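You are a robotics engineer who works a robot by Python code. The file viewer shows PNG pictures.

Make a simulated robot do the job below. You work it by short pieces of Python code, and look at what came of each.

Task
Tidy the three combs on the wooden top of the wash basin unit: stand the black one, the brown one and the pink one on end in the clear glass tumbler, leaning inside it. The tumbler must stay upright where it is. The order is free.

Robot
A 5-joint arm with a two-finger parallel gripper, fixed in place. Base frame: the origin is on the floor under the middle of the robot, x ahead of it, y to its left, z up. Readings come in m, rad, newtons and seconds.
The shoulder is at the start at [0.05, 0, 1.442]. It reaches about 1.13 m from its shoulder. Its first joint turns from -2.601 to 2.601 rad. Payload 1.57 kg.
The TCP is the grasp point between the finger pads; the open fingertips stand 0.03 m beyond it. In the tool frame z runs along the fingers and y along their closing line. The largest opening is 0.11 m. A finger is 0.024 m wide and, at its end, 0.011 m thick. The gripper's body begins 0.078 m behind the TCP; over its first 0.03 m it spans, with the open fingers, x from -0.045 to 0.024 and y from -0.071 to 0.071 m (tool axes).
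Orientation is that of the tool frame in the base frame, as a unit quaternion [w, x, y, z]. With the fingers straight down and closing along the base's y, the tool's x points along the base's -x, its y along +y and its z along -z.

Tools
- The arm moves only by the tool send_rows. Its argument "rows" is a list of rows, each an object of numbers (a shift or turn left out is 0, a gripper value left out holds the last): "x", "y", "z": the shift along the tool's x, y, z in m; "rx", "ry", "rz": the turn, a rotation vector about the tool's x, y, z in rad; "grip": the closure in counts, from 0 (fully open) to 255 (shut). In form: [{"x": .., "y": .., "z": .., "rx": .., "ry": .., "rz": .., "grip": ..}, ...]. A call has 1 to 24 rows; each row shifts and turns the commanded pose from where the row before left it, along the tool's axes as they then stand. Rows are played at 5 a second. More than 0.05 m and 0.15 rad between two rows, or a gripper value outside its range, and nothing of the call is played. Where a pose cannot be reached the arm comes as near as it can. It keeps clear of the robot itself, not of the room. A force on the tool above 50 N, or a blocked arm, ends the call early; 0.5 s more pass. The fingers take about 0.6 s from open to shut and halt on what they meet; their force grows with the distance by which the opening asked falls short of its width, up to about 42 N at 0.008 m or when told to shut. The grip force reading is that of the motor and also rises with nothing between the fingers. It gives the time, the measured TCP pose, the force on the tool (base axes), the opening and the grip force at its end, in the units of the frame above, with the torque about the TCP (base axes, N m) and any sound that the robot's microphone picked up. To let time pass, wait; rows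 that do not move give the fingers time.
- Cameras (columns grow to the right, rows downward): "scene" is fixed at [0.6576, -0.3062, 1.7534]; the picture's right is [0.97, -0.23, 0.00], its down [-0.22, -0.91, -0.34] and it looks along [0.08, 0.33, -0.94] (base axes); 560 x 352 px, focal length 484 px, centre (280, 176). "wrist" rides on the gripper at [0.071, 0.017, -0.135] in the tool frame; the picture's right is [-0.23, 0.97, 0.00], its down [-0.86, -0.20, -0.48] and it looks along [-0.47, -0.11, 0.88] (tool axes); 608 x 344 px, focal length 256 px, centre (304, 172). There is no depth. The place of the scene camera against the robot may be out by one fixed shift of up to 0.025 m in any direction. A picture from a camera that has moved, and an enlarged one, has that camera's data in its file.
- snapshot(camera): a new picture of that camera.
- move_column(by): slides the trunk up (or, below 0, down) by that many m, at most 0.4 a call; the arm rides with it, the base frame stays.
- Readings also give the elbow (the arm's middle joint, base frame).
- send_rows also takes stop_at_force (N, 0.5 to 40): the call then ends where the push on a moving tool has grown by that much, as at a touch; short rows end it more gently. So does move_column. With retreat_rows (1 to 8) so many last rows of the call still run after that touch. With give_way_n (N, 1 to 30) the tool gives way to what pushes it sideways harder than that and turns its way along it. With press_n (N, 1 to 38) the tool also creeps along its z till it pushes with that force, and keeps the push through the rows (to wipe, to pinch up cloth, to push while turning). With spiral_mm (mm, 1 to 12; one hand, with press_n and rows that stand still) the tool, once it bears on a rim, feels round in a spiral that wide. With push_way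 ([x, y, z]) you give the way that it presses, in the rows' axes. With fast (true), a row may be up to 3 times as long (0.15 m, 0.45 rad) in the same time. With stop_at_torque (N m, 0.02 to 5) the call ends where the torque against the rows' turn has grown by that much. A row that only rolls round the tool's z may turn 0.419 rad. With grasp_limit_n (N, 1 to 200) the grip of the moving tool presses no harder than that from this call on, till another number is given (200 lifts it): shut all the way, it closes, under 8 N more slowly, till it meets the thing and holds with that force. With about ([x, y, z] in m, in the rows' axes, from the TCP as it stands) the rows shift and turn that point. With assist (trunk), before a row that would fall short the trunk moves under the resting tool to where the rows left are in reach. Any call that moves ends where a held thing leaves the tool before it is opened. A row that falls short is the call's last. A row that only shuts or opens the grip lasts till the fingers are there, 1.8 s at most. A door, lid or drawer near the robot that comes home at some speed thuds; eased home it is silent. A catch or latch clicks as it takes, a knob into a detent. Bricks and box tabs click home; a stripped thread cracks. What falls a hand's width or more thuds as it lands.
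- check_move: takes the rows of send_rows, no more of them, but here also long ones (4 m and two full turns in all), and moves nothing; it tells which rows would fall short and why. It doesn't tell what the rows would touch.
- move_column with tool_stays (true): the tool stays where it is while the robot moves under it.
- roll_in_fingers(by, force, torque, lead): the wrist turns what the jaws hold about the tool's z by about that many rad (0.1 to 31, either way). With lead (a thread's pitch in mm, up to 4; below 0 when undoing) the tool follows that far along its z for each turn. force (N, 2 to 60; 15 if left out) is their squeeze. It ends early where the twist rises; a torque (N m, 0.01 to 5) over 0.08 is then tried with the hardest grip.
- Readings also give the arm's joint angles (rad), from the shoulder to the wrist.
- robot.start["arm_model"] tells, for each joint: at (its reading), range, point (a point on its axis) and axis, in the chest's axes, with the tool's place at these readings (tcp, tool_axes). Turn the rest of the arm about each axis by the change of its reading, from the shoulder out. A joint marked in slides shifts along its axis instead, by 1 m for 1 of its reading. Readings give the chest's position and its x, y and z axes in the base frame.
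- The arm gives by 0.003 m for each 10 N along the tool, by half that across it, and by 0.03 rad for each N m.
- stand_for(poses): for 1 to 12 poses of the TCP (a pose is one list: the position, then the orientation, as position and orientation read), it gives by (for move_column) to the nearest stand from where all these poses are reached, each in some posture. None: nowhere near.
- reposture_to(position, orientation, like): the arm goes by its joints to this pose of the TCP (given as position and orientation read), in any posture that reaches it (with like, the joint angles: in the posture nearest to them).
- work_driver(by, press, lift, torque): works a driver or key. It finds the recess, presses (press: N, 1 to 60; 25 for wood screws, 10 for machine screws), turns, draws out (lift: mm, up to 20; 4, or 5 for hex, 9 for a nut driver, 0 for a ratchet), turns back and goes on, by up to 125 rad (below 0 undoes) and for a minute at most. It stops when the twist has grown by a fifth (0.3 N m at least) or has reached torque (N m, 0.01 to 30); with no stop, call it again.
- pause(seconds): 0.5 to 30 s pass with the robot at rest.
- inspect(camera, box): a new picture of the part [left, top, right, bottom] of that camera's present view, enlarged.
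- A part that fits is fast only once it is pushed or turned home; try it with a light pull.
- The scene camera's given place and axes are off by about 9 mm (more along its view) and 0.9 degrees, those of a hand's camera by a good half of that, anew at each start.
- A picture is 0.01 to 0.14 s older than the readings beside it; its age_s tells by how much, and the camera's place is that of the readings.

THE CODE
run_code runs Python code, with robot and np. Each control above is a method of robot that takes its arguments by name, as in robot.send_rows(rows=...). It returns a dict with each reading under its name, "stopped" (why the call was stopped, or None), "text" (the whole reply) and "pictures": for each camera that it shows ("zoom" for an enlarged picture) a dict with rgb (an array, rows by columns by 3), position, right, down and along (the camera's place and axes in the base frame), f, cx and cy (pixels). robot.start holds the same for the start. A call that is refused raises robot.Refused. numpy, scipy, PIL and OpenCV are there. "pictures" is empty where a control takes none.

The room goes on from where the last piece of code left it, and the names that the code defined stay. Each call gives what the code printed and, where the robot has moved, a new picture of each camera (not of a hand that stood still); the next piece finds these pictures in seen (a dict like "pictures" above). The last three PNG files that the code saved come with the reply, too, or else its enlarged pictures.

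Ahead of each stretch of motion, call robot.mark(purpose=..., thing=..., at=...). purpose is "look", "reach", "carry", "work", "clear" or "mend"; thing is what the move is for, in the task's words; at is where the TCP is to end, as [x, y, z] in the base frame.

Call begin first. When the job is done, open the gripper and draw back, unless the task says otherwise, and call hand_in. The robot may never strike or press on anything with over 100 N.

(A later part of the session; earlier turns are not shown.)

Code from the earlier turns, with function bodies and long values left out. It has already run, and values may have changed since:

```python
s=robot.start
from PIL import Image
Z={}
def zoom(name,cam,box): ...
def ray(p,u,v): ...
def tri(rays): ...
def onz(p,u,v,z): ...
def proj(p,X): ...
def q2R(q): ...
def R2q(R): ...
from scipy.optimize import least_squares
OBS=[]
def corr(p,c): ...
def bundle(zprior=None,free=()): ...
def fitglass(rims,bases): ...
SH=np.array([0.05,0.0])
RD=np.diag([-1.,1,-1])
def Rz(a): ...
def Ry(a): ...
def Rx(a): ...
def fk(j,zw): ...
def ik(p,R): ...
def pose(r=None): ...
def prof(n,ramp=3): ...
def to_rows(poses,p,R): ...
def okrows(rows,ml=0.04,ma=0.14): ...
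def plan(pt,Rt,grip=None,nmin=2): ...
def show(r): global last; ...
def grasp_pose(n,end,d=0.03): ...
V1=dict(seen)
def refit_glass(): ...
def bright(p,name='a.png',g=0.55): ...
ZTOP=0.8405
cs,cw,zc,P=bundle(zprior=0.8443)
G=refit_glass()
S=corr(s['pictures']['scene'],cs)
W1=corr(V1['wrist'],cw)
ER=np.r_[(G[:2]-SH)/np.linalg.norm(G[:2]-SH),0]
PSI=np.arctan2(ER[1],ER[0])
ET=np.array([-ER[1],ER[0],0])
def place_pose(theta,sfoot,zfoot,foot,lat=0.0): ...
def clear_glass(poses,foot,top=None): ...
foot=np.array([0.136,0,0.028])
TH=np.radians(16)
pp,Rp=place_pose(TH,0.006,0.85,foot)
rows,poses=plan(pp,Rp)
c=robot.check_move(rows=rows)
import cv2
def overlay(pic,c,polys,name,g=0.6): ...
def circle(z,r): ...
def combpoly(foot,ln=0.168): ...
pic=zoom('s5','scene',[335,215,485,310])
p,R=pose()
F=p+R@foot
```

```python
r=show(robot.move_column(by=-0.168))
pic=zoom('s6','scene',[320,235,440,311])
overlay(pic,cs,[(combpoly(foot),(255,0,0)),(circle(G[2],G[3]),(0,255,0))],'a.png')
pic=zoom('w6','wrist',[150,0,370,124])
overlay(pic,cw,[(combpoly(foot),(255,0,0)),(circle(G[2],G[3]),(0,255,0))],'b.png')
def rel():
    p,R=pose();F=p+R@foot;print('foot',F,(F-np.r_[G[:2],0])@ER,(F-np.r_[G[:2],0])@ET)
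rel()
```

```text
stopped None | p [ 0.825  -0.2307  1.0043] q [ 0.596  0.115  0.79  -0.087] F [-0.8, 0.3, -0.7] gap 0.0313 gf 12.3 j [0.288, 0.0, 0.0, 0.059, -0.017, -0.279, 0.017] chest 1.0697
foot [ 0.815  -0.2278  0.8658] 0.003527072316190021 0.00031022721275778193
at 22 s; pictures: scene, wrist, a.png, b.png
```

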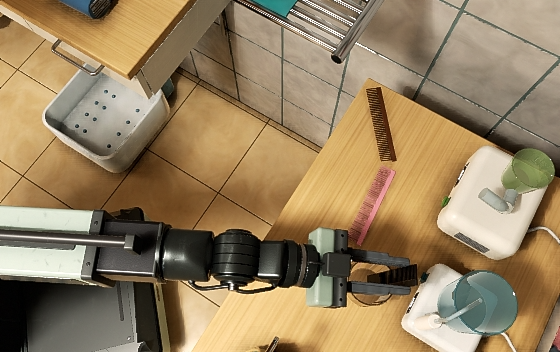

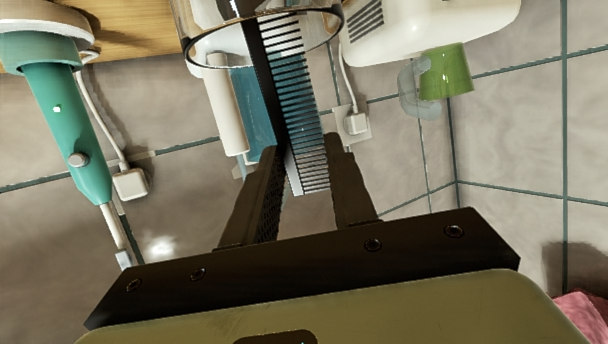

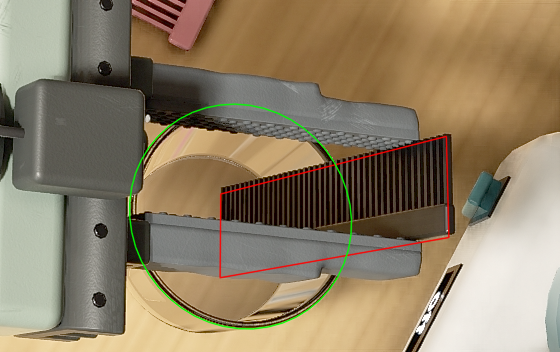

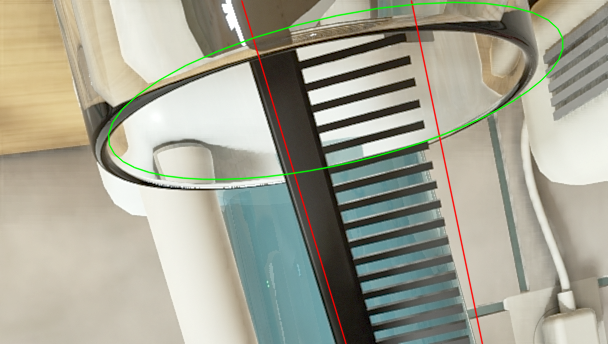

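```python
w6=corr(Z['w6'],cw)
pts=[(95,150),(150,188),(220,190),(280,184),(537,55),(502,110),(450,138),(300,42),(400,24),(200,70),(480,21),(130,105)]
o=least_squares(lambda x:[1000*(np.linalg.norm(onz(w6,u,v,x[2])[:2]-x[:2])-0.0398) for u,v in pts],G[:3]);print(o.x,o.fun.round(1),(o.x-G[:3])@ER,(o.x-G[:3])@ET)
G6=o.x.copy()
r=show(robot.move_column(by=-0.021,stop_at_force=1.5));rel()
bright(zoom('s7','scene',[320,235,440,311]),'a.png');bright(zoom('w7','wrist',[120,0,480,204]),'b.png')
```

```text
[ 0.8105 -0.2303  0.9332] [-0.4  0.1 -0.   0.  -0.9 -0.3  0.4 -0.5  0.2  0.1  1.   0.1] -0.00011144724787063905 -0.003374462526690834
stopped the force on the tool changed by as much as was asked; the commanded pose is now the measured one | p [ 0.8259 -0.2298  0.9928] q [ 0.597  0.115  0.789 -0.087] F [-0.7, -0.8, -0.7] gap 0.0313 gf 12.1 j [0.288, 0.0, 0.0, 0.059, -0.017, -0.278, 0.017] chest 1.057
foot [ 0.8163 -0.2269  0.8543] 0.004516250437337917 0.001486517323365595
at 23 s; pictures: scene, wrist, a.png, b.png
```

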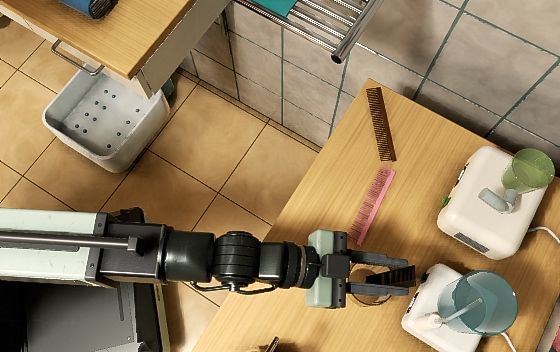

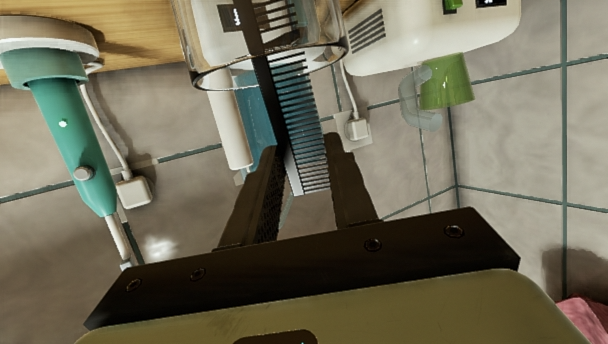

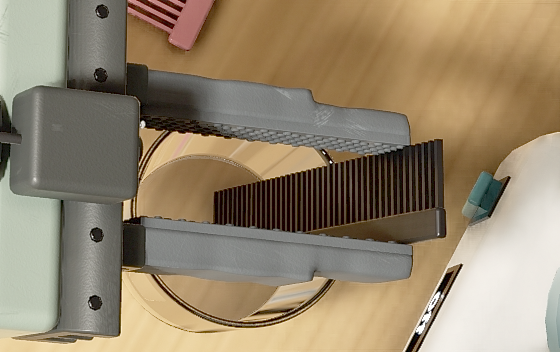

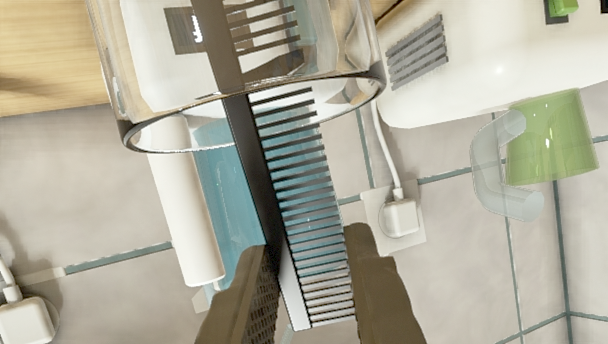

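```python
p,R=pose()
robot.mark(purpose='clear',thing='black comb',at=[float(p[0]),float(p[1]),float(p[2]+0.15)])
r=show(robot.send_rows(rows=[{'grip':165},{'grip':120}]))
bright(zoom('s8','scene',[320,235,440,311]),'a.png');bright(zoom('w8','wrist',[120,0,480,204]),'b.png')
```

```text
stopped None | p [ 0.8263 -0.23    0.9925] q [ 0.597  0.115  0.789 -0.087] F [0.4, -0.2, -1.4] gap 0.0583 gf 0.0 j [0.288, 0.0, 0.0, 0.059, -0.017, -0.278, 0.017] chest 1.0569
at 25 s; pictures: scene, wrist, a.png, b.png
```

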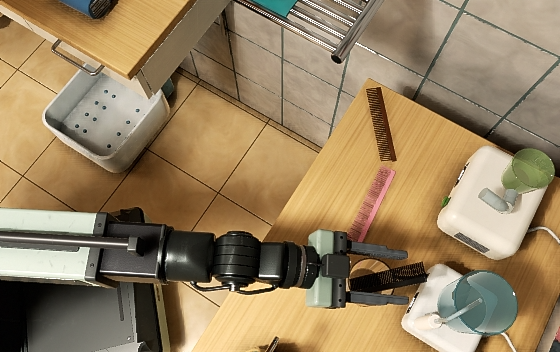

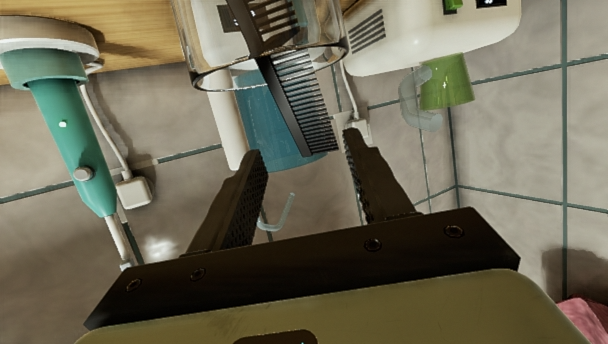

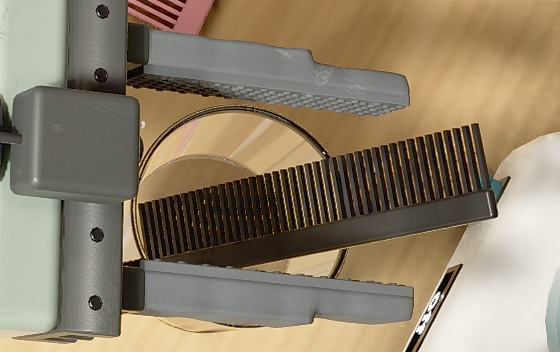

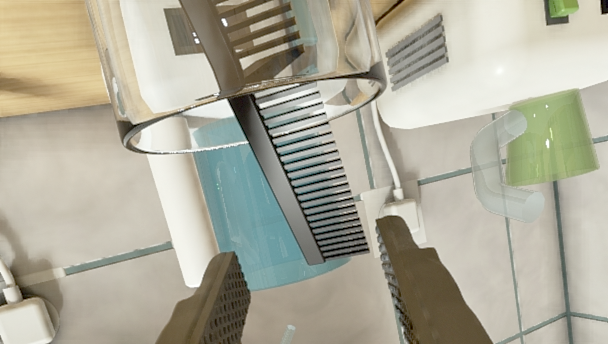

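```python
V8=dict(seen)
p,R=pose()
robot.mark(purpose='clear',thing='black comb',at=[float(p[0]),float(p[1]),float(p[2]+0.11)])
r=show(robot.move_column(by=0.11))
s8=corr(Z['s8'],cs);w8=corr(Z['w8'],cw)
for a,b in [((497,216),(307,265)),((479,124),(367,251))]:
    x,e=tri([ray(s8,*a),ray(w8,*b)]);print(x,e,(x-G[:3])@ER,(x-G[:3])@ET)
```

```text
stopped None | p [ 0.8252 -0.2308  1.1019] q [ 0.597  0.115  0.789 -0.087] F [-0.5, -0.1, -0.7] gap 0.0583 gf 0.1 j [0.288, 0.0, 0.0, 0.061, -0.019, -0.278, 0.019] chest 1.1672
[ 0.882  -0.2532  0.992 ] [np.float64(0.001850068052338215), np.float64(0.0018500680523382957)] 0.0749655744239871 -0.004871729226806095
[ 0.8864 -0.2227  0.9908] [np.float64(0.0019574502312794573), np.float64(0.001957450231279379)] 0.07048958634476687 0.025588373490131225
at 26 s; pictures: scene, wrist
```

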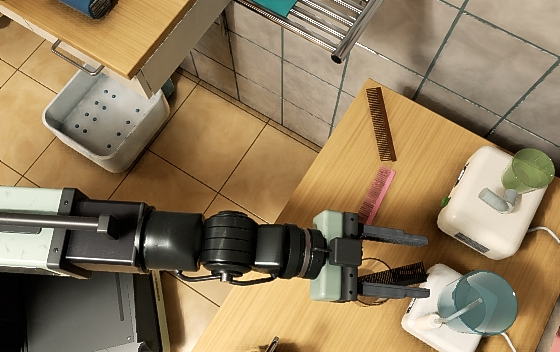

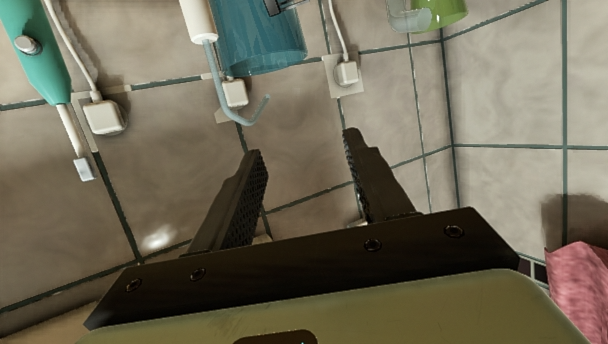

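```python
from scipy.spatial import cKDTree
def box(x,y,z,st=0.006):
    ax=[np.linspace(a,b,max(2,int((b-a)/st)+1)) for a,b in (x,y,z)];return np.stack(np.meshgrid(*ax),-1).reshape(-1,3)
def handpts(gap):
    h=gap/2
    return np.r_[box((-.012,.012),(h,h+.018),(-.078,.03)),box((-.012,.012),(-h-.018,-h),(-.078,.03)),box((-.045,.026),(-.075,.075),(-.15,-.078),.012),box((.045,.1),(-.015,.05),(-.17,-.12),.01)]
def cyl(c,r,z0,z1):
    return np.array([[c[0]+k*r*np.cos(a),c[1]+k*r*np.sin(a),z] for a in np.linspace(0,6.28,30) for z in np.linspace(z0,z1,20) for k in (0.5,1)])
def leancomb(az,th,s0,z0=0.854):
    e=Rz(az)@ER;t=Rz(az)@ET;u=e*np.sin(th)+np.array([0,0,np.cos(th)])
    return np.array([np.r_[G6[:2],z0]+e*s0+u*l+t*y for l in np.linspace(0,0.17,35) for y in np.linspace(-.016,.016,7)])
OB={'glass':cyl(G6,0.04,0.84,0.934),'wand':cyl((0.877,-0.309),0.014,0.84,1.09),'tank':cyl((0.955,-0.301),0.058,0.84,1.005),
    'soap':np.r_[cyl((0.6,-0.325),0.04,0.84,1.0),cyl((0.6375,-0.281),0.008,0.97,0.995)],'dev2':cyl((1.10,-0.14),0.11,0.84,0.95),'combs':leancomb(0.15,np.radians(36),-0.027)}
TR={k:cKDTree(v) for k,v in OB.items()}
def clearance(poses,pts):
    return {k:round(float(min(t.query(p+pts@R.T)[0].min() for p,R in poses)),3) for k,t in TR.items()}
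def plan(pt,Rt,grip=None,nmin=2,lead=(0,0,0,0,0),dz=0):
    p,R=pose();p=p+[0,0,dz];j0,zw=ik(p,R);j1,_=ik(np.array(pt,float),Rt);lead=np.array(lead)
    for n in range(nmin,25):
        ts=prof(n);poses=[fk(j0+(j1-j0)*(t+lead*t*(1-t)),zw) for t in ts];rows=to_rows(poses,p,R)
        if okrows(rows):break
    if grip:
        for r,t in zip(rows,ts): r['grip']=float(round(grip[0]+(grip[1]-grip[0])*t))
    return rows,poses
g,Rg,ln,wd=grasp_pose('pink',+1);print(g,ln,wd,ik(g,Rg))
for lead in [(0,0,0,0,0),(0.7,-0.2,0,0,0),(0.9,-0.4,0,-0.3,0)]:
    rows,poses=plan(g,Rg,lead=lead);print(lead,len(rows),clearance(poses,handpts(0.058)))
print(np.array([p for p,R in poses]))
print(robot.check_move(rows=rows)['text'])
```

```text
[ 0.9067 -0.0362  0.8705] 0.16899358584299956 0.03093906383946437 (array([-0.0422,  0.8574,  0.    ,  1.5708, -0.9012]), np.float64(1.1085))
(0, 0, 0, 0, 0) 16 {'glass': 0.073, 'wand': 0.024, 'tank': 0.031, 'soap': 0.093, 'dev2': 0.039, 'combs': 0.011}
(0.7, -0.2, 0, 0, 0) 16 {'glass': 0.08, 'wand': 0.029, 'tank': 0.055, 'soap': 0.094, 'dev2': 0.052, 'combs': 0.024}
(0.9, -0.4, 0, -0.3, 0) 17 {'glass': 0.099, 'wand': 0.031, 'tank': 0.065, 'soap': 0.095, 'dev2': 0.046, 'combs': 0.043}
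[[ 0.8289 -0.2249  1.0982]
 [ 0.8362 -0.2132  1.0906]
 [ 0.8464 -0.1963  1.079 ]
 [ 0.8588 -0.1746  1.0632]
 [ 0.8698 -0.1542  1.047 ]
 [ 0.8794 -0.1351  1.0309]
 [ 0.8875 -0.1174  1.0148]
 [ 0.8942 -0.1012  0.9992]
 [ 0.8995 -0.0867  0.9843]
 [ 0.9034 -0.0738  0.9704]
 [ 0.906  -0.0627  0.9579]
 [ 0.9075 -0.0535  0.9471]
 [ 0.908  -0.0462  0.9384]
 [ 0.9078 -0.0407  0.9323]
 [ 0.9073 -0.0379  0.9295]
 [ 0.9069 -0.0366  0.9287]
 [ 0.9067 -0.0362  0.9286]]
every row is in reach
at 26 s; pictures: scene, wrist
```

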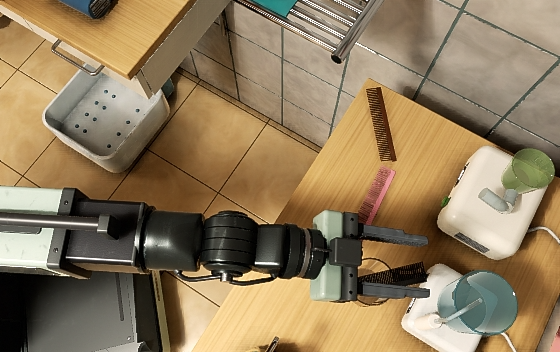

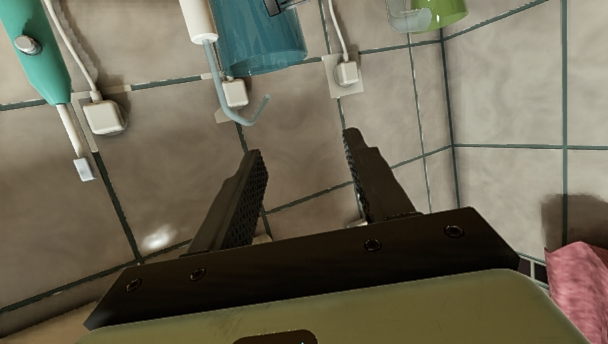

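```python
robot.mark(purpose='reach',thing='pink comb',at=[float(v) for v in g])
r=show(robot.send_rows(rows=rows))
def cpoly(n): return np.array([P[f'{n}{i}'] for i in (0,1,3,2)])
pic=zoom('w9','wrist',[200,70,420,194]);overlay(pic,cw,[(cpoly('pink'),(0,0,255)),(cpoly('brown'),(0,0,255))],'a.png')
bright(zoom('s9','scene',[325,240,445,316]),'b.png')
```

```text
stopped None | p [ 0.9068 -0.0347  0.9291] q [ 0.001 -0.414  0.91  -0.001] F [-0.4, -0.1, -0.2] gap 0.0583 gf 0.0 j [0.042, 0.0, 0.0, 0.337, 0.0, -1.569, -0.897] chest 1.1671
at 30 s; pictures: scene, wrist, a.png, b.png
```

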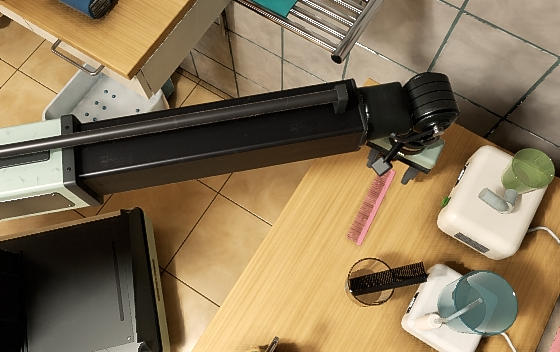

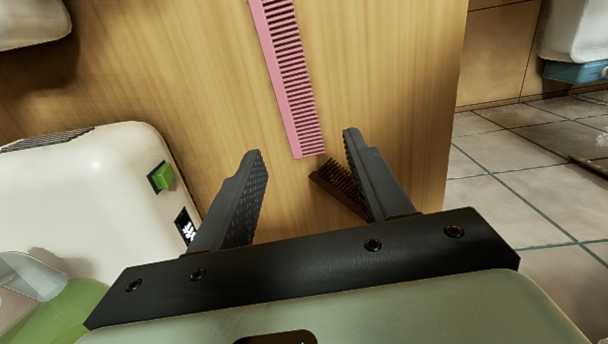

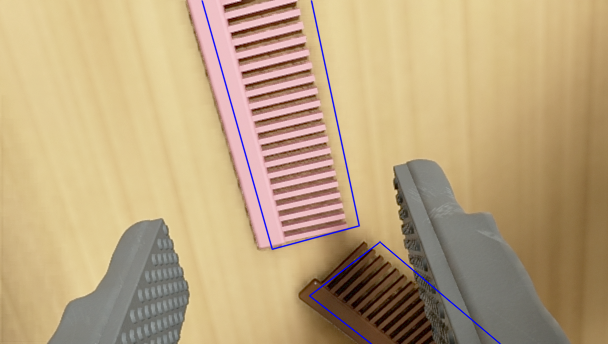

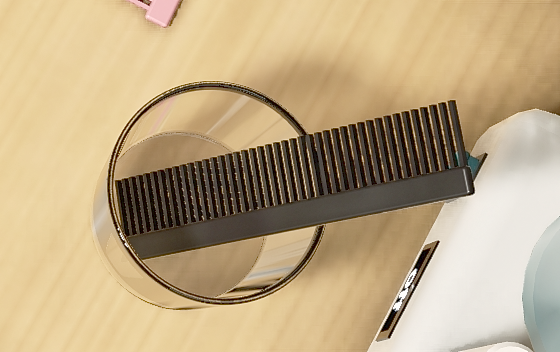

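```python
V9=dict(seen)
for n,uv in {'pink0':(257,249),'pink2':(346,225),'brown1':(299,294),'brown3':(363,241)}.items():
    OBS.append((Z['w9'],'w',n,*uv,3.0))
G0=G.copy()
cs,cw,zc,P=bundle(zprior=0.8443);G=refit_glass()
g,Rg,ln,wd=grasp_pose('pink',+1);print(g,ln,wd,ik(g,Rg))
p,R=pose()
for i in range(4): print(R.T@(P[f'pink{i}']-p))
for uv in [(188,0),(257,249),(298,3),(346,225)]:
    print(R.T@(onz(corr(Z['w9'],cw),*uv,zc)-p))
```

```text
cost 16.277143116582756 n 101 z 0.843798055022379 +- 0.0006484372127201754
scene [-0.0173 -0.0084 -0.0014 -0.0099 -0.0061  0.0004] wrist [ 0.0015 -0.0035 -0.0046 -0.0118 -0.01    0.0116]
glass [ 0.8106 -0.2294  0.9313  0.0402  0.035 ] res mm [-0.6 -0.3  0.4 -0.  -1.   1.3  0.3  0.5 -0.2  0.6 -0.1 -0.8  0.6  0.9
  0.2  0.7  0.9 -0.7 -1.5 -0.4 -0.4 -0.6 -0.1  0.3 -0.7  0.2  1.2 -0.2
 -0.4  0.5 -1.1  0.6  0.7  0.5 -0.3 -1. ]
[ 0.9089 -0.0384  0.8705] 0.17011574668574303 0.03131495671919542 (array([-0.0447,  0.8598,  0.    ,  1.5708, -0.8906]), np.float64(1.1085))
[-0.0284 -0.0197  0.0856]
[ 0.1417 -0.0182  0.0852]
[-0.0272  0.0117  0.0864]
[0.1385 0.0129 0.086 ]
[ 0.0555 -0.0191  0.0853]
[-0.0283 -0.0207  0.0854]
[0.0469 0.0121 0.0852]
[-0.0267  0.0114  0.0853]
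at 30 s; pictures: none, as the robot has not moved
```

```python
robot.mark(purpose='reach',thing='pink comb',at=[float(v) for v in g])
r=show(robot.send_rows(rows=[{'x':0.001,'y':-0.004,'rz':0.01}]))
r=show(robot.move_column(by=float(0.8690-pose()[0][2]),stop_at_force=3))
bright(zoom('w10','wrist',[220,110,390,206]))
```

```text
stopped None | p [ 0.9084 -0.0389  0.9292] q [ 0.002 -0.41   0.912  0.   ] F [-0.9, -0.6, 0.5] gap 0.0583 gf 0.1 j [0.045, 0.0, 0.0, 0.34, 0.0, -1.569, -0.892] chest 1.1669
stopped the force on the tool changed by as much as was asked; the commanded pose is now the measured one | p [ 0.9104 -0.0389  0.8698] q [ 0.001 -0.411  0.912  0.001] F [1.8, -1.0, 4.9] gap 0.0582 gf 0.1 j [0.045, 0.0, 0.0, 0.34, 0.0, -1.571, -0.892] chest 1.1082
at 35 s; pictures: scene, wrist, a.png
```

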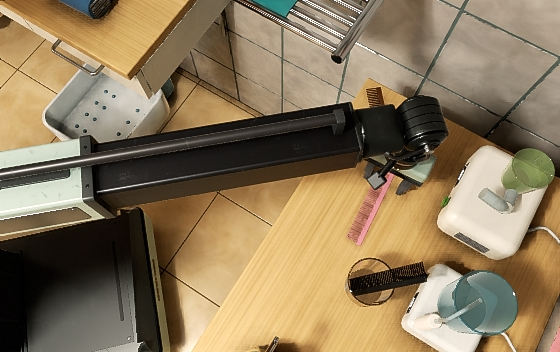

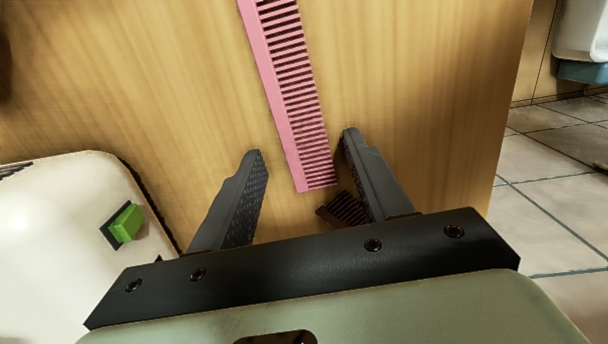

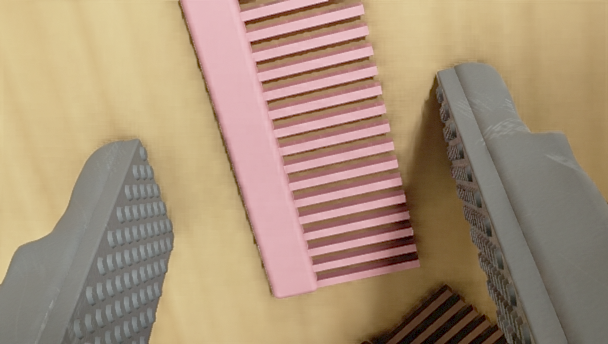

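```python
r=show(robot.send_rows(rows=[{'grip':255}],grasp_limit_n=15))
bright(zoom('w11','wrist',[130,0,490,204]),g=0.8)
# black comb in the tumbler, relative to the tumbler as the scene camera sees it
s9=corr(Z['s9'],cs);w8=corr(Z['w8'],cw)
T=[tri([ray(s9,*a),ray(w8,*b)])[0] for a,b in [((474,193),(307,265)),((455,100),(367,251))]]
Ft=onz(s9,116,181,0.857)
w6=corr(Z['w6'],cw)
G6=least_squares(lambda x:[1000*(np.linalg.norm(onz(w6,u,v,x[2])[:2]-x[:2])-0.040) for u,v in pts],G[:3]).x;print('G6',G6,'G',G)
for x in T+[Ft]: print(x,(x-G[:3])@ER,(x-G[:3])@ET)
d=T[1]-Ft;print('az',np.degrees(np.arctan2(d@ET,d@ER)),'lean',np.degrees(np.arctan2(np.hypot(d[0],d[1]),d[2])),np.linalg.norm(d))
```

```text
stopped stopped in row 1: the force on the tool passed its limit at 99 N (the readings are from after the stop); the commanded pose is now the measured one | p [ 0.9102 -0.0389  0.8698] q [ 0.    -0.411  0.912  0.   ] F [0.0, 0.1, 4.4] gap 0.0537 gf 0.0 j [0.045, 0.0, 0.0, 0.34, 0.0, -1.571, -0.892] chest 1.1082
G6 [ 0.8098 -0.2278  0.933 ] G [ 0.8106 -0.2294  0.9313  0.0402  0.035 ]
[ 0.8822 -0.2548  0.9922] 0.07583619958450001 -0.0038868299959855875
[ 0.8864 -0.2238  0.9912] 0.07100372632739264 0.027041800847517613
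[ 0.7883 -0.2107  0.857 ] -0.026786531861565103 0.011537985257376532
az 9.008779209598583 lean 36.42365673765434 0.16675610189056977
at 36 s; hardest force stop 99 N; pictures: scene, wrist, a.png
```

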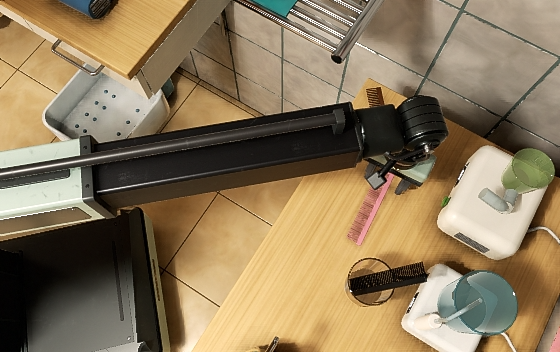

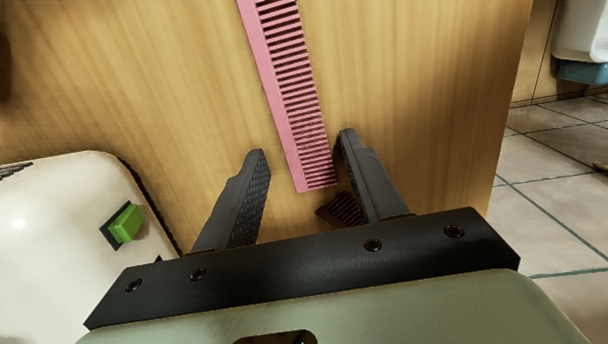

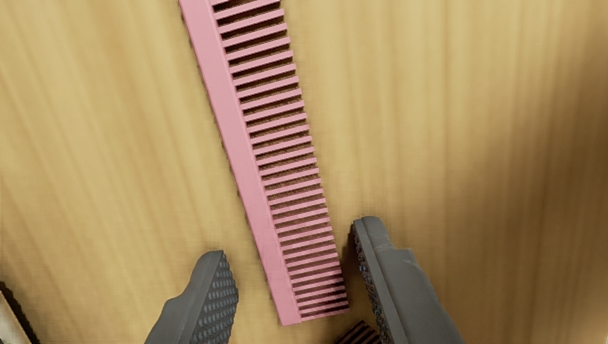

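```python
print(r['text'])
p,R=pose()
robot.mark(purpose='mend',thing='pink comb',at=[float(p[0]),float(p[1]),float(p[2]+0.001)])
r=show(robot.move_column(by=0.0012));print(r['text'])
```

```text
t: 36.1
position: [0.9102, -0.0389, 0.8698]
orientation: [0.0, -0.411, 0.912, 0.0]
wrist_force: [0.0, 0.1, 4.4]
mean force: [0.27, -0.28, 7.34]
torque: [-0.02, 0.02, 0.01]
finger_gap: 0.0537
grasp_force: 0.0
joint angles: [0.045, 0.0, 0.0, 0.34, 0.0, -1.571, -0.892]
elbow: [0.8097, -0.0336, 1.1073]
joints allow a turn about the tool's z of: [3.84, -2.094]
trunk travel left (down, up): [-0.603, 0.367]
chest position: [0.0001, -0.0003, 1.1082]
chest axes: [[1.0, 0.0, 0.0002], [0.0, 1.0, 0.0], [-0.0002, 0.0, 1.0]]
stops so far: 1, the hardest at 99 N
stopped in row 1: the force on the tool passed its limit at 99 N (the readings are from after the stop); the commanded pose is now the measured one
stopped None | p [ 0.9096 -0.0394  0.8709] q [ 0.    -0.411  0.912  0.   ] F [-0.5, -0.1, -1.0] gap 0.0539 gf 0.1 j [0.045, 0.0, 0.0, 0.34, 0.0, -1.571, -0.892] chest 1.1093
t: 36.7
position: [0.9096, -0.0394, 0.8709]
orientation: [0.0, -0.411, 0.912, 0.0]
wrist_force: [-0.5, -0.1, -1.0]
torque: [-0.01, 0.01, -0.02]
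finger_gap: 0.0539
grasp_force: 0.1
joint angles: [0.045, 0.0, 0.0, 0.34, 0.0, -1.571, -0.892]
elbow: [0.8096, -0.0354, 1.1086]
trunk travel left (down, up): [-0.604, 0.366]
chest position: [-0.0004, -0.0003, 1.1093]
chest axes: [[1.0, 0.0, 0.0], [0.0, 1.0, 0.0], [0.0, 0.0, 1.0]]
stops so far: 1, the hardest at 99 N
at 37 s; pictures: scene, wrist
```

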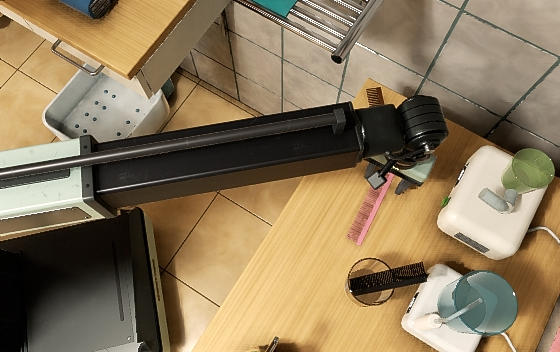

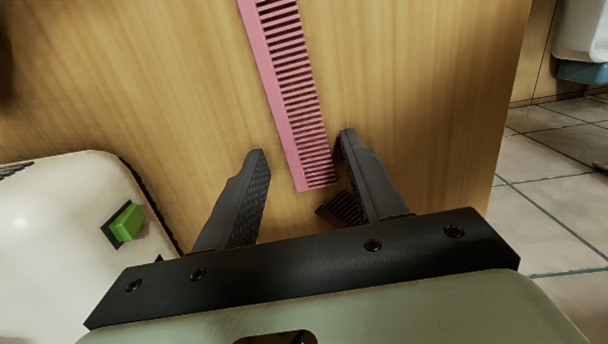

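```python
zoom('w12','wrist',[130,0,490,204])
def cam_shift(a,b,mask,z=0.842):
    A=cv2.cvtColor(a['rgb'],cv2.COLOR_RGB2GRAY);B=cv2.cvtColor(b['rgb'],cv2.COLOR_RGB2GRAY)
    B=np.clip(B*(A.mean()/B.mean()),0,255).astype(np.uint8)
    f=cv2.goodFeaturesToTrack(A,200,0.02,5,mask=mask)
    f2,st,er=cv2.calcOpticalFlowPyrLK(A,B,f,None,winSize=(15,15),maxLevel=0)
    f=f[st==1];f2=f2[st==1];ca=corr(a,cw)
    X=np.array([onz(ca,u,v,z) for u,v in f])
    o=least_squares(lambda d:(proj(ca,X-d/1000)-f2).ravel(),np.zeros(3),loss='soft_l1',f_scale=0.2)
    return o.x,len(f),np.std(o.fun)
m=np.zeros((344,608),np.uint8);cv2.fillPoly(m,[np.array([[175,5],[290,5],[335,230],[335,315],[280,328]])],255)
print(cam_shift(Z['w11'],Z['w12'],m))
```

```text
(array([-0.0339,  0.0336,  0.7011]), 200, np.float64(0.6691773573432873))
at 37 s; pictures: 071_zoom.png
```

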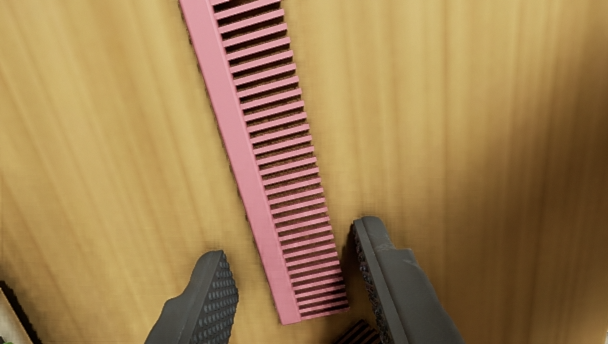

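```python
p,R=pose()
robot.mark(purpose='reach',thing='pink comb',at=[float(v) for v in p])
r=show(robot.send_rows(rows=[{'grip':150},{'grip':170},{'grip':255}],grasp_limit_n=15));print(r['text'])
bright(zoom('w13','wrist',[130,0,490,204]),g=0.8)
```

```text
stopped None | p [ 0.91   -0.0393  0.8708] q [ 0.    -0.411  0.912  0.   ] F [0.4, 0.0, 1.3] gap 0.0313 gf 11.9 j [0.045, 0.0, 0.0, 0.34, 0.0, -1.573, -0.892] chest 1.1093
t: 38.9
position: [0.91, -0.0393, 0.8708]
orientation: [0.0, -0.411, 0.912, 0.0]
wrist_force: [0.4, 0.0, 1.3]
mean force: [0.03, -0.23, -0.04]
torque: [-0.01, 0.0, 0.01]
finger_gap: 0.0313
grasp_force: 11.9
joint angles: [0.045, 0.0, 0.0, 0.34, 0.0, -1.573, -0.892]
elbow: [0.8096, -0.0354, 1.1086]
joints allow a turn about the tool's z of: [3.84, -2.094]
trunk travel left (down, up): [-0.604, 0.366]
chest position: [-0.0003, -0.0003, 1.1093]
chest axes: [[1.0, 0.0, -0.0001], [0.0, 1.0, 0.0], [0.0001, 0.0, 1.0]]
stops so far: 1, the hardest at 99 N
at 39 s; pictures: scene, wrist, a.png
```

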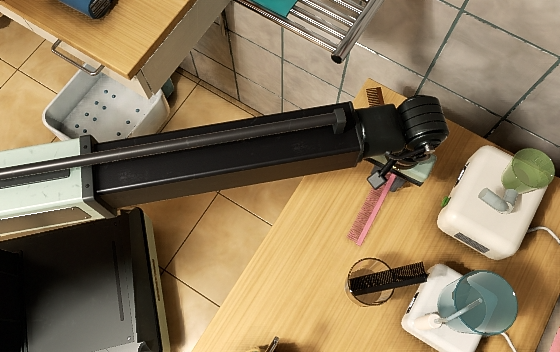

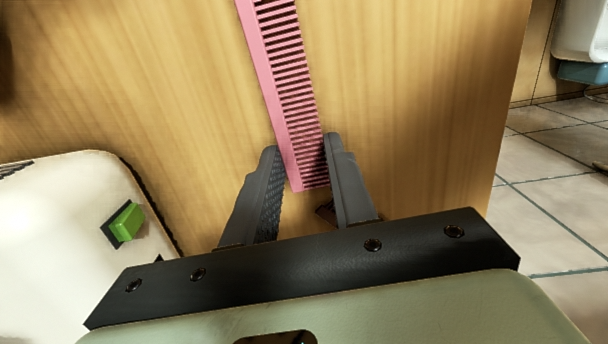

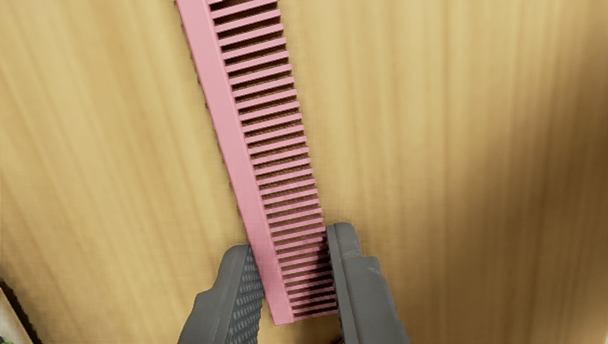

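```python
p,R=pose()
for uv in [(174,0),(274,325),(277,0),(337,313)]:
    print(R.T@(onz(corr(Z['w13'],cw),*uv,zc)-p))
print('black top end was',)
w4=Z['w4'];p4=np.array([0.7742,-0.0761,0.9992]);R4=q2R([-0.001,0.802,0.597,0.0])
print(R4.T@(onz(corr(w4,cw),262,310,0.9992-0.0266)-p4),R4.T@(onz(corr(w4,cw),168,0,0.9992-0.0266)-p4))
GC=(G[:2]+G6[:2])/2
def place_pose(theta,az,sfoot,zfoot,foot,lat=0.0):
    R=Rz(PSI+az)@Ry(-(np.pi/2-theta))@RD
    F=np.r_[GC,zfoot]+Rz(az)@(ER*sfoot+ET*lat)
    return F-R@foot,R
def heldpts(foot): return box((foot[0]-0.169,foot[0]),(-.016,.016),(foot[2]-.002,foot[2]+.002))
foot=np.array([0.139,0,0.0285]);AZ=np.radians(9)
pp,Rp=place_pose(np.radians(29),AZ,-0.024,0.854,foot);print(pp,ik(pp,Rp),clearance([(pp,Rp)],handpts(0.058)))
for dz in (0.12,0.13,0.14,0.15):
  for lead in [(0,0,0,0,0),(-0.5,0.3,0,0.3,0.3)]:
    rows,poses=plan(pp,Rp,lead=lead,dz=dz);print(dz,lead,len(rows),clearance(poses,np.r_[heldpts(foot),handpts(0.032)]))
```

```text
[ 0.0982 -0.0138  0.027 ]
[-0.03   -0.0156  0.027 ]
[0.0902 0.0182 0.027 ]
[-0.0305  0.0138  0.027 ]
black top end was
[-0.0335 -0.0193  0.0266] [ 0.0368 -0.0179  0.0267]
[ 0.8285 -0.2311  0.9894] (array([-0.3417,  0.6073,  0.3582,  0.5441, -0.4125]), np.float64(1.104773903088025)) {'glass': 0.031, 'wand': 0.022, 'tank': 0.045, 'soap': 0.052, 'dev2': 0.134, 'combs': 0.016}
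0.12 (0, 0, 0, 0, 0) 14 {'glass': 0.004, 'wand': 0.036, 'tank': 0.065, 'soap': 0.107, 'dev2': 0.06, 'combs': 0.037}
0.12 (-0.5, 0.3, 0, 0.3, 0.3) 14 {'glass': 0.015, 'wand': 0.036, 'tank': 0.083, 'soap': 0.107, 'dev2': 0.068, 'combs': 0.05}
0.13 (0, 0, 0, 0, 0) 14 {'glass': 0.008, 'wand': 0.039, 'tank': 0.069, 'soap': 0.115, 'dev2': 0.065, 'combs': 0.042}
0.13 (-0.5, 0.3, 0, 0.3, 0.3) 14 {'glass': 0.023, 'wand': 0.039, 'tank': 0.089, 'soap': 0.115, 'dev2': 0.071, 'combs': 0.056}
0.14 (0, 0, 0, 0, 0) 14 {'glass': 0.018, 'wand': 0.043, 'tank': 0.074, 'soap': 0.124, 'dev2': 0.07, 'combs': 0.047}
0.14 (-0.5, 0.3, 0, 0.3, 0.3) 14 {'glass': 0.032, 'wand': 0.043, 'tank': 0.096, 'soap': 0.124, 'dev2': 0.075, 'combs': 0.061}
0.15 (0, 0, 0, 0, 0) 14 {'glass': 0.028, 'wand': 0.047, 'tank': 0.08, 'soap': 0.133, 'dev2': 0.076, 'combs': 0.052}
0.15 (-0.5, 0.3, 0, 0.3, 0.3) 14 {'glass': 0.041, 'wand': 0.048, 'tank': 0.102, 'soap': 0.133, 'dev2': 0.08, 'combs': 0.066}
at 39 s; pictures: none, as the robot has not moved
```

```python
foot=np.array([0.139,0.0015,0.0285])
pp,Rp=place_pose(np.radians(29),AZ,-0.024,0.854,foot)
robot.mark(purpose='carry',thing='pink comb',at=[float(v) for v in pp])
r=show(robot.move_column(by=0.14))
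if r['stopped'] is None and 0.029<r['finger_gap']<0.033:
    rows,poses=plan(pp,Rp,lead=(-0.5,0.3,0,0.3,0.3),nmin=15)
    c=robot.check_move(rows=rows);print(c['text'],poses[-1][0],np.array(R2q(Rp)))
    if 'fall short:' not in c['text']:
        r=show(robot.send_rows(rows=rows))
def rel():
    p,R=pose();F=p+R@foot;d=Rz(-AZ)@(F-np.r_[GC,0]);print('foot',F,'s',d@ER,'lat',d@ET);return F
rel()
pic=zoom('s14','scene',[325,215,475,310])
overlay(pic,cs,[(combpoly(foot,0.169),(0,0,255)),(circle(G[2],G[3]),(0,255,0))],'a.png')
bright(pic,'b.png',0.8)
bright(zoom('w14','wrist',[130,0,490,204]),'c.png',0.8)
```

```text
stopped None | p [ 0.9099 -0.0388  1.011 ] q [ 0.    -0.411  0.912  0.   ] F [-0.5, 0.2, -0.6] gap 0.0313 gf 12.1 j [0.045, 0.0, 0.0, 0.34, 0.0, -1.571, -0.892] chest 1.2475
every row is in reach [ 0.8283 -0.2325  1.1336] [ 0.5064  0.0571  0.8597 -0.0337]
stopped None | p [ 0.8283 -0.2339  1.1338] q [ 0.506  0.058  0.86  -0.032] F [0.3, -0.1, -0.1] gap 0.0313 gf 12.3 j [0.347, 0.0, 0.0, 0.087, 0.37, -0.55, -0.422] chest 1.2475
foot [ 0.7863 -0.2263  0.9985] s -0.024005215047261177 lat -0.0008545408421777316
at 44 s; pictures: scene, wrist, a.png, b.png, c.png
```

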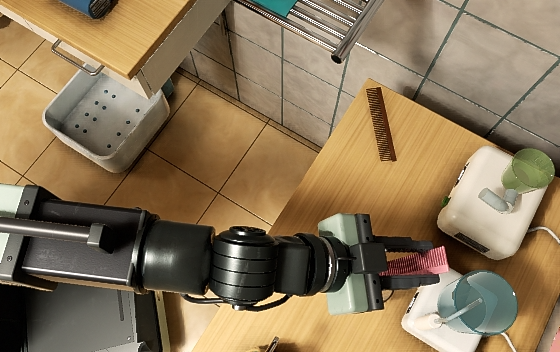

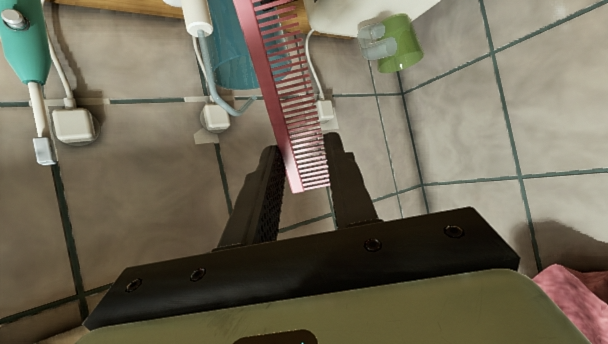

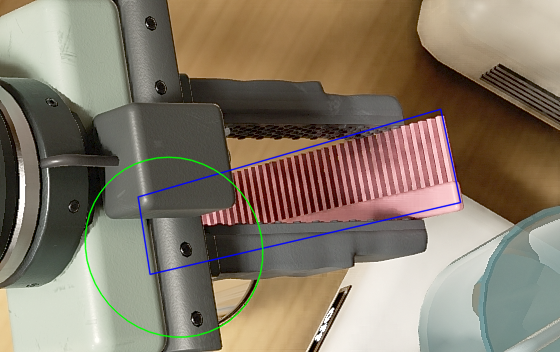

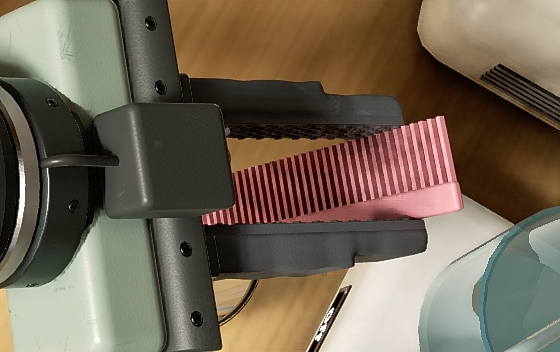

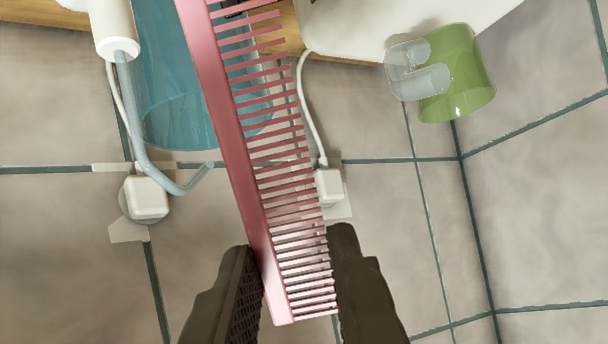

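```python
r=show(robot.move_column(by=-0.116));rel()
pic=zoom('w15','wrist',[130,0,430,170])
overlay(pic,cw,[(combpoly(foot,0.169),(0,0,255)),(circle(G[2],G[3]),(0,255,0))],'a.png')
bright(pic,'b.png',0.7)
bright(zoom('s15','scene',[325,240,445,316]),'c.png')
```

```text
stopped None | p [ 0.8291 -0.2325  1.0163] q [ 0.506  0.056  0.86  -0.035] F [1.0, 0.2, 0.4] gap 0.0313 gf 12.3 j [0.346, 0.0, 0.0, 0.089, 0.361, -0.546, -0.421] chest 1.1325
foot [ 0.787  -0.2259  0.8809] s -0.023333295554947592 lat -0.00035050521314840564
at 46 s; pictures: scene, wrist, a.png, b.png, c.png
```

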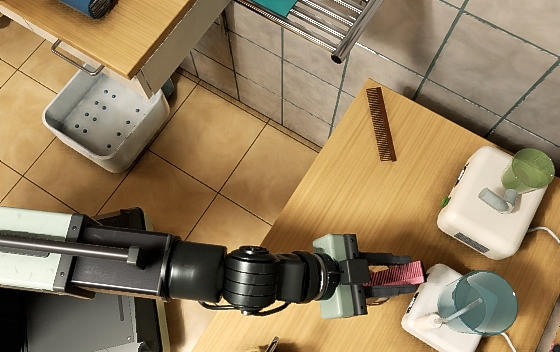

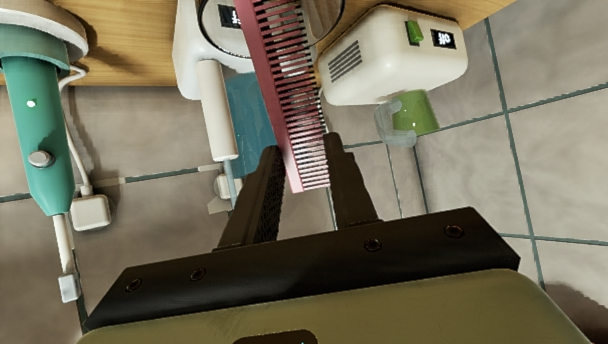

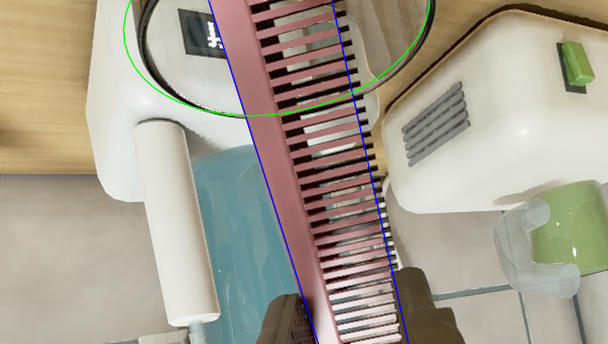

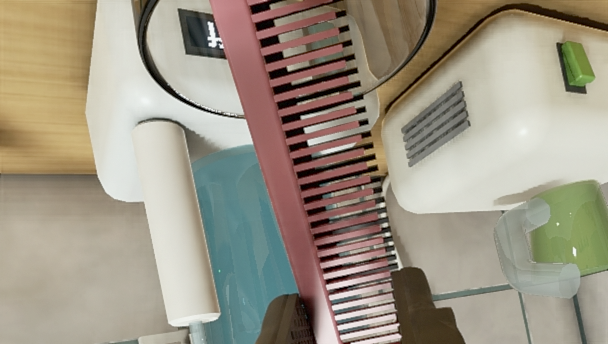

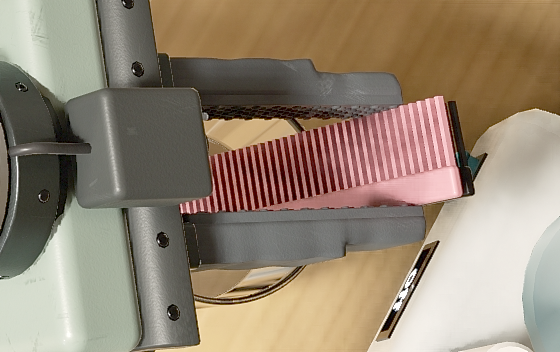

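```python
r=show(robot.move_column(by=-0.0265,stop_at_force=1.5));rel()
bright(zoom('w16','wrist',[130,0,490,204]),'b.png',0.7)
bright(zoom('s16','scene',[325,240,445,316]),'c.png')
```

```text
stopped the force on the tool changed by as much as was asked; the commanded pose is now the measured one | p [ 0.8271 -0.2335  1.0082] q [ 0.506  0.056  0.86  -0.035] F [-0.8, 0.6, -0.8] gap 0.0313 gf 12.2 j [0.344, 0.0, 0.0, 0.087, 0.36, -0.546, -0.419] chest 1.1234
foot [ 0.785  -0.2269  0.8728] s -0.02518340291054757 lat -0.0016063327382309209
at 48 s; pictures: scene, wrist, b.png, c.png
```

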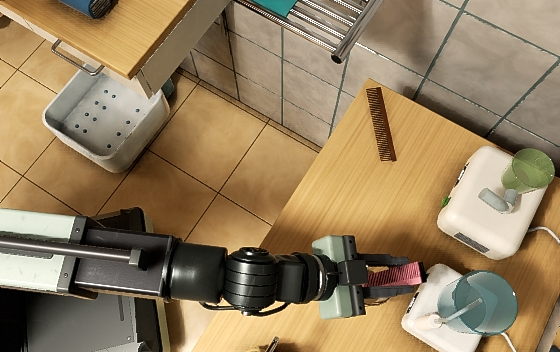

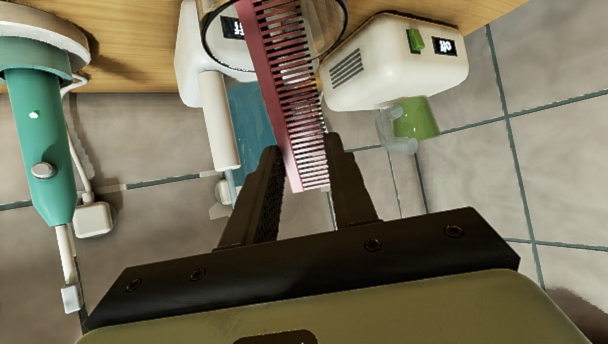

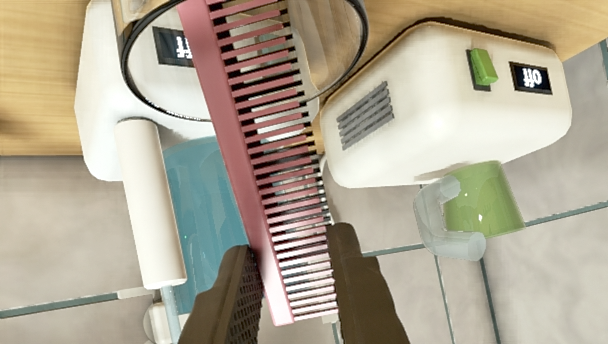

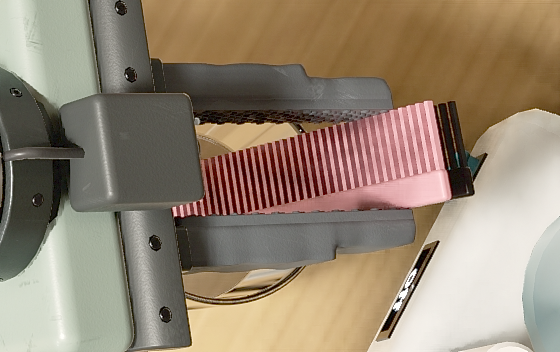

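```python
r=show(robot.move_column(by=-0.018,stop_at_force=3));rel()
bright(zoom('w17','wrist',[130,0,490,204]),'b.png',0.7)
bright(zoom('s17','scene',[325,240,445,316]),'c.png')
```

```text
stopped None | p [ 0.8279 -0.2339  0.9897] q [ 0.506  0.057  0.86  -0.035] F [0.2, -0.1, -0.5] gap 0.0313 gf 12.3 j [0.346, 0.0, 0.0, 0.087, 0.363, -0.545, -0.419] chest 1.1052
foot [ 0.7859 -0.2271  0.8543] s -0.024344346908006267 lat -0.0016867271330571762
at 49 s; pictures: scene, wrist, b.png, c.png
```

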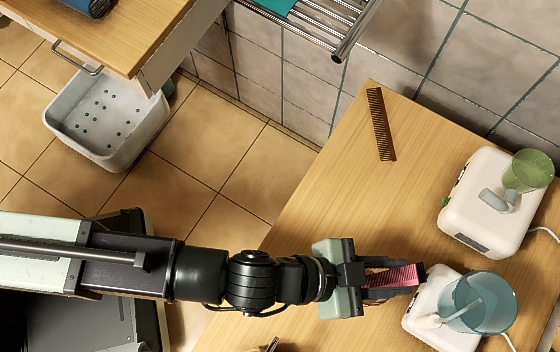

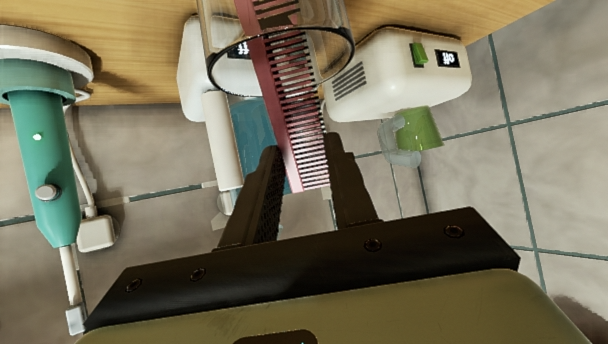

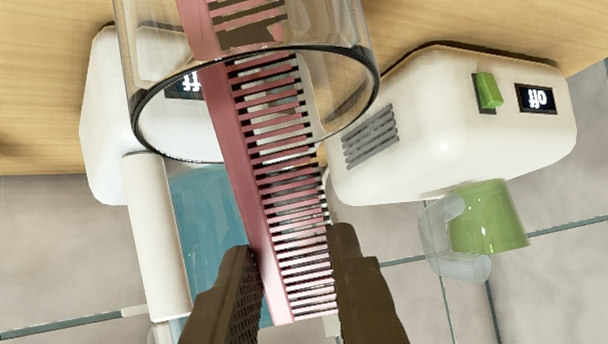

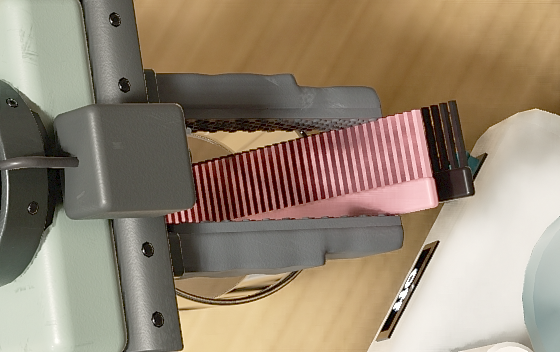

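```python
p,R=pose()
robot.mark(purpose='clear',thing='pink comb',at=[float(p[0]),float(p[1]),float(p[2]+0.08)])
r=show(robot.send_rows(rows=[{'grip':165},{'grip':125}]))
bright(zoom('s18','scene',[325,240,445,316]),'a.png');bright(zoom('w18','wrist',[130,0,490,204]),'b.png',0.7)
g,Rg,ln,wd=grasp_pose('brown',-1);print(g,ln,wd,ik(g,Rg))
OB['combs']=np.r_[leancomb(AZ,np.radians(36),-0.027),leancomb(AZ,np.radians(31),-0.027)];TR['combs']=cKDTree(OB['combs'])
for dz in (0.06,0.08,0.1):
    rows,poses=plan(g,Rg,lead=(0.9,-0.4,0,-0.3,0),dz=dz);print(dz,len(rows),clearance(poses,handpts(0.058)),poses[-1][0])
S=corr(s['pictures']['scene'],cs);W=corr(s['pictures']['wrist'],cw)
print('rack corner',tri([ray(S,337,57),ray(W,394,214)]))
```

```text
stopped None | p [ 0.8276 -0.234   0.9893] q [ 0.505  0.058  0.86  -0.035] F [0.7, 0.3, 0.6] gap 0.0561 gf 0.1 j [0.346, 0.0, 0.0, 0.089, 0.361, -0.548, -0.417] chest 1.1054
[0.9356 0.0271 0.8705] 0.17012899067973555 0.03165077097816589 (array([0.0306, 0.886 , 0.    , 1.5708, 1.7132]), np.float64(1.1085))
0.06 20 {'glass': 0.06, 'wand': 0.024, 'tank': 0.05, 'soap': 0.068, 'dev2': 0.068, 'combs': 0.011} [0.9356 0.0271 0.9272]
0.08 20 {'glass': 0.077, 'wand': 0.024, 'tank': 0.06, 'soap': 0.079, 'dev2': 0.082, 'combs': 0.021} [0.9356 0.0271 0.9472]
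0.1 20 {'glass': 0.094, 'wand': 0.025, 'tank': 0.071, 'soap': 0.092, 'dev2': 0.082, 'combs': 0.035} [0.9356 0.0271 0.9672]
rack corner (array([0.8244, 0.1025, 1.0957]), [np.float64(0.003189549781225206), np.float64(0.0031895497812253876)])
at 50 s; pictures: scene, wrist, a.png, b.png
```

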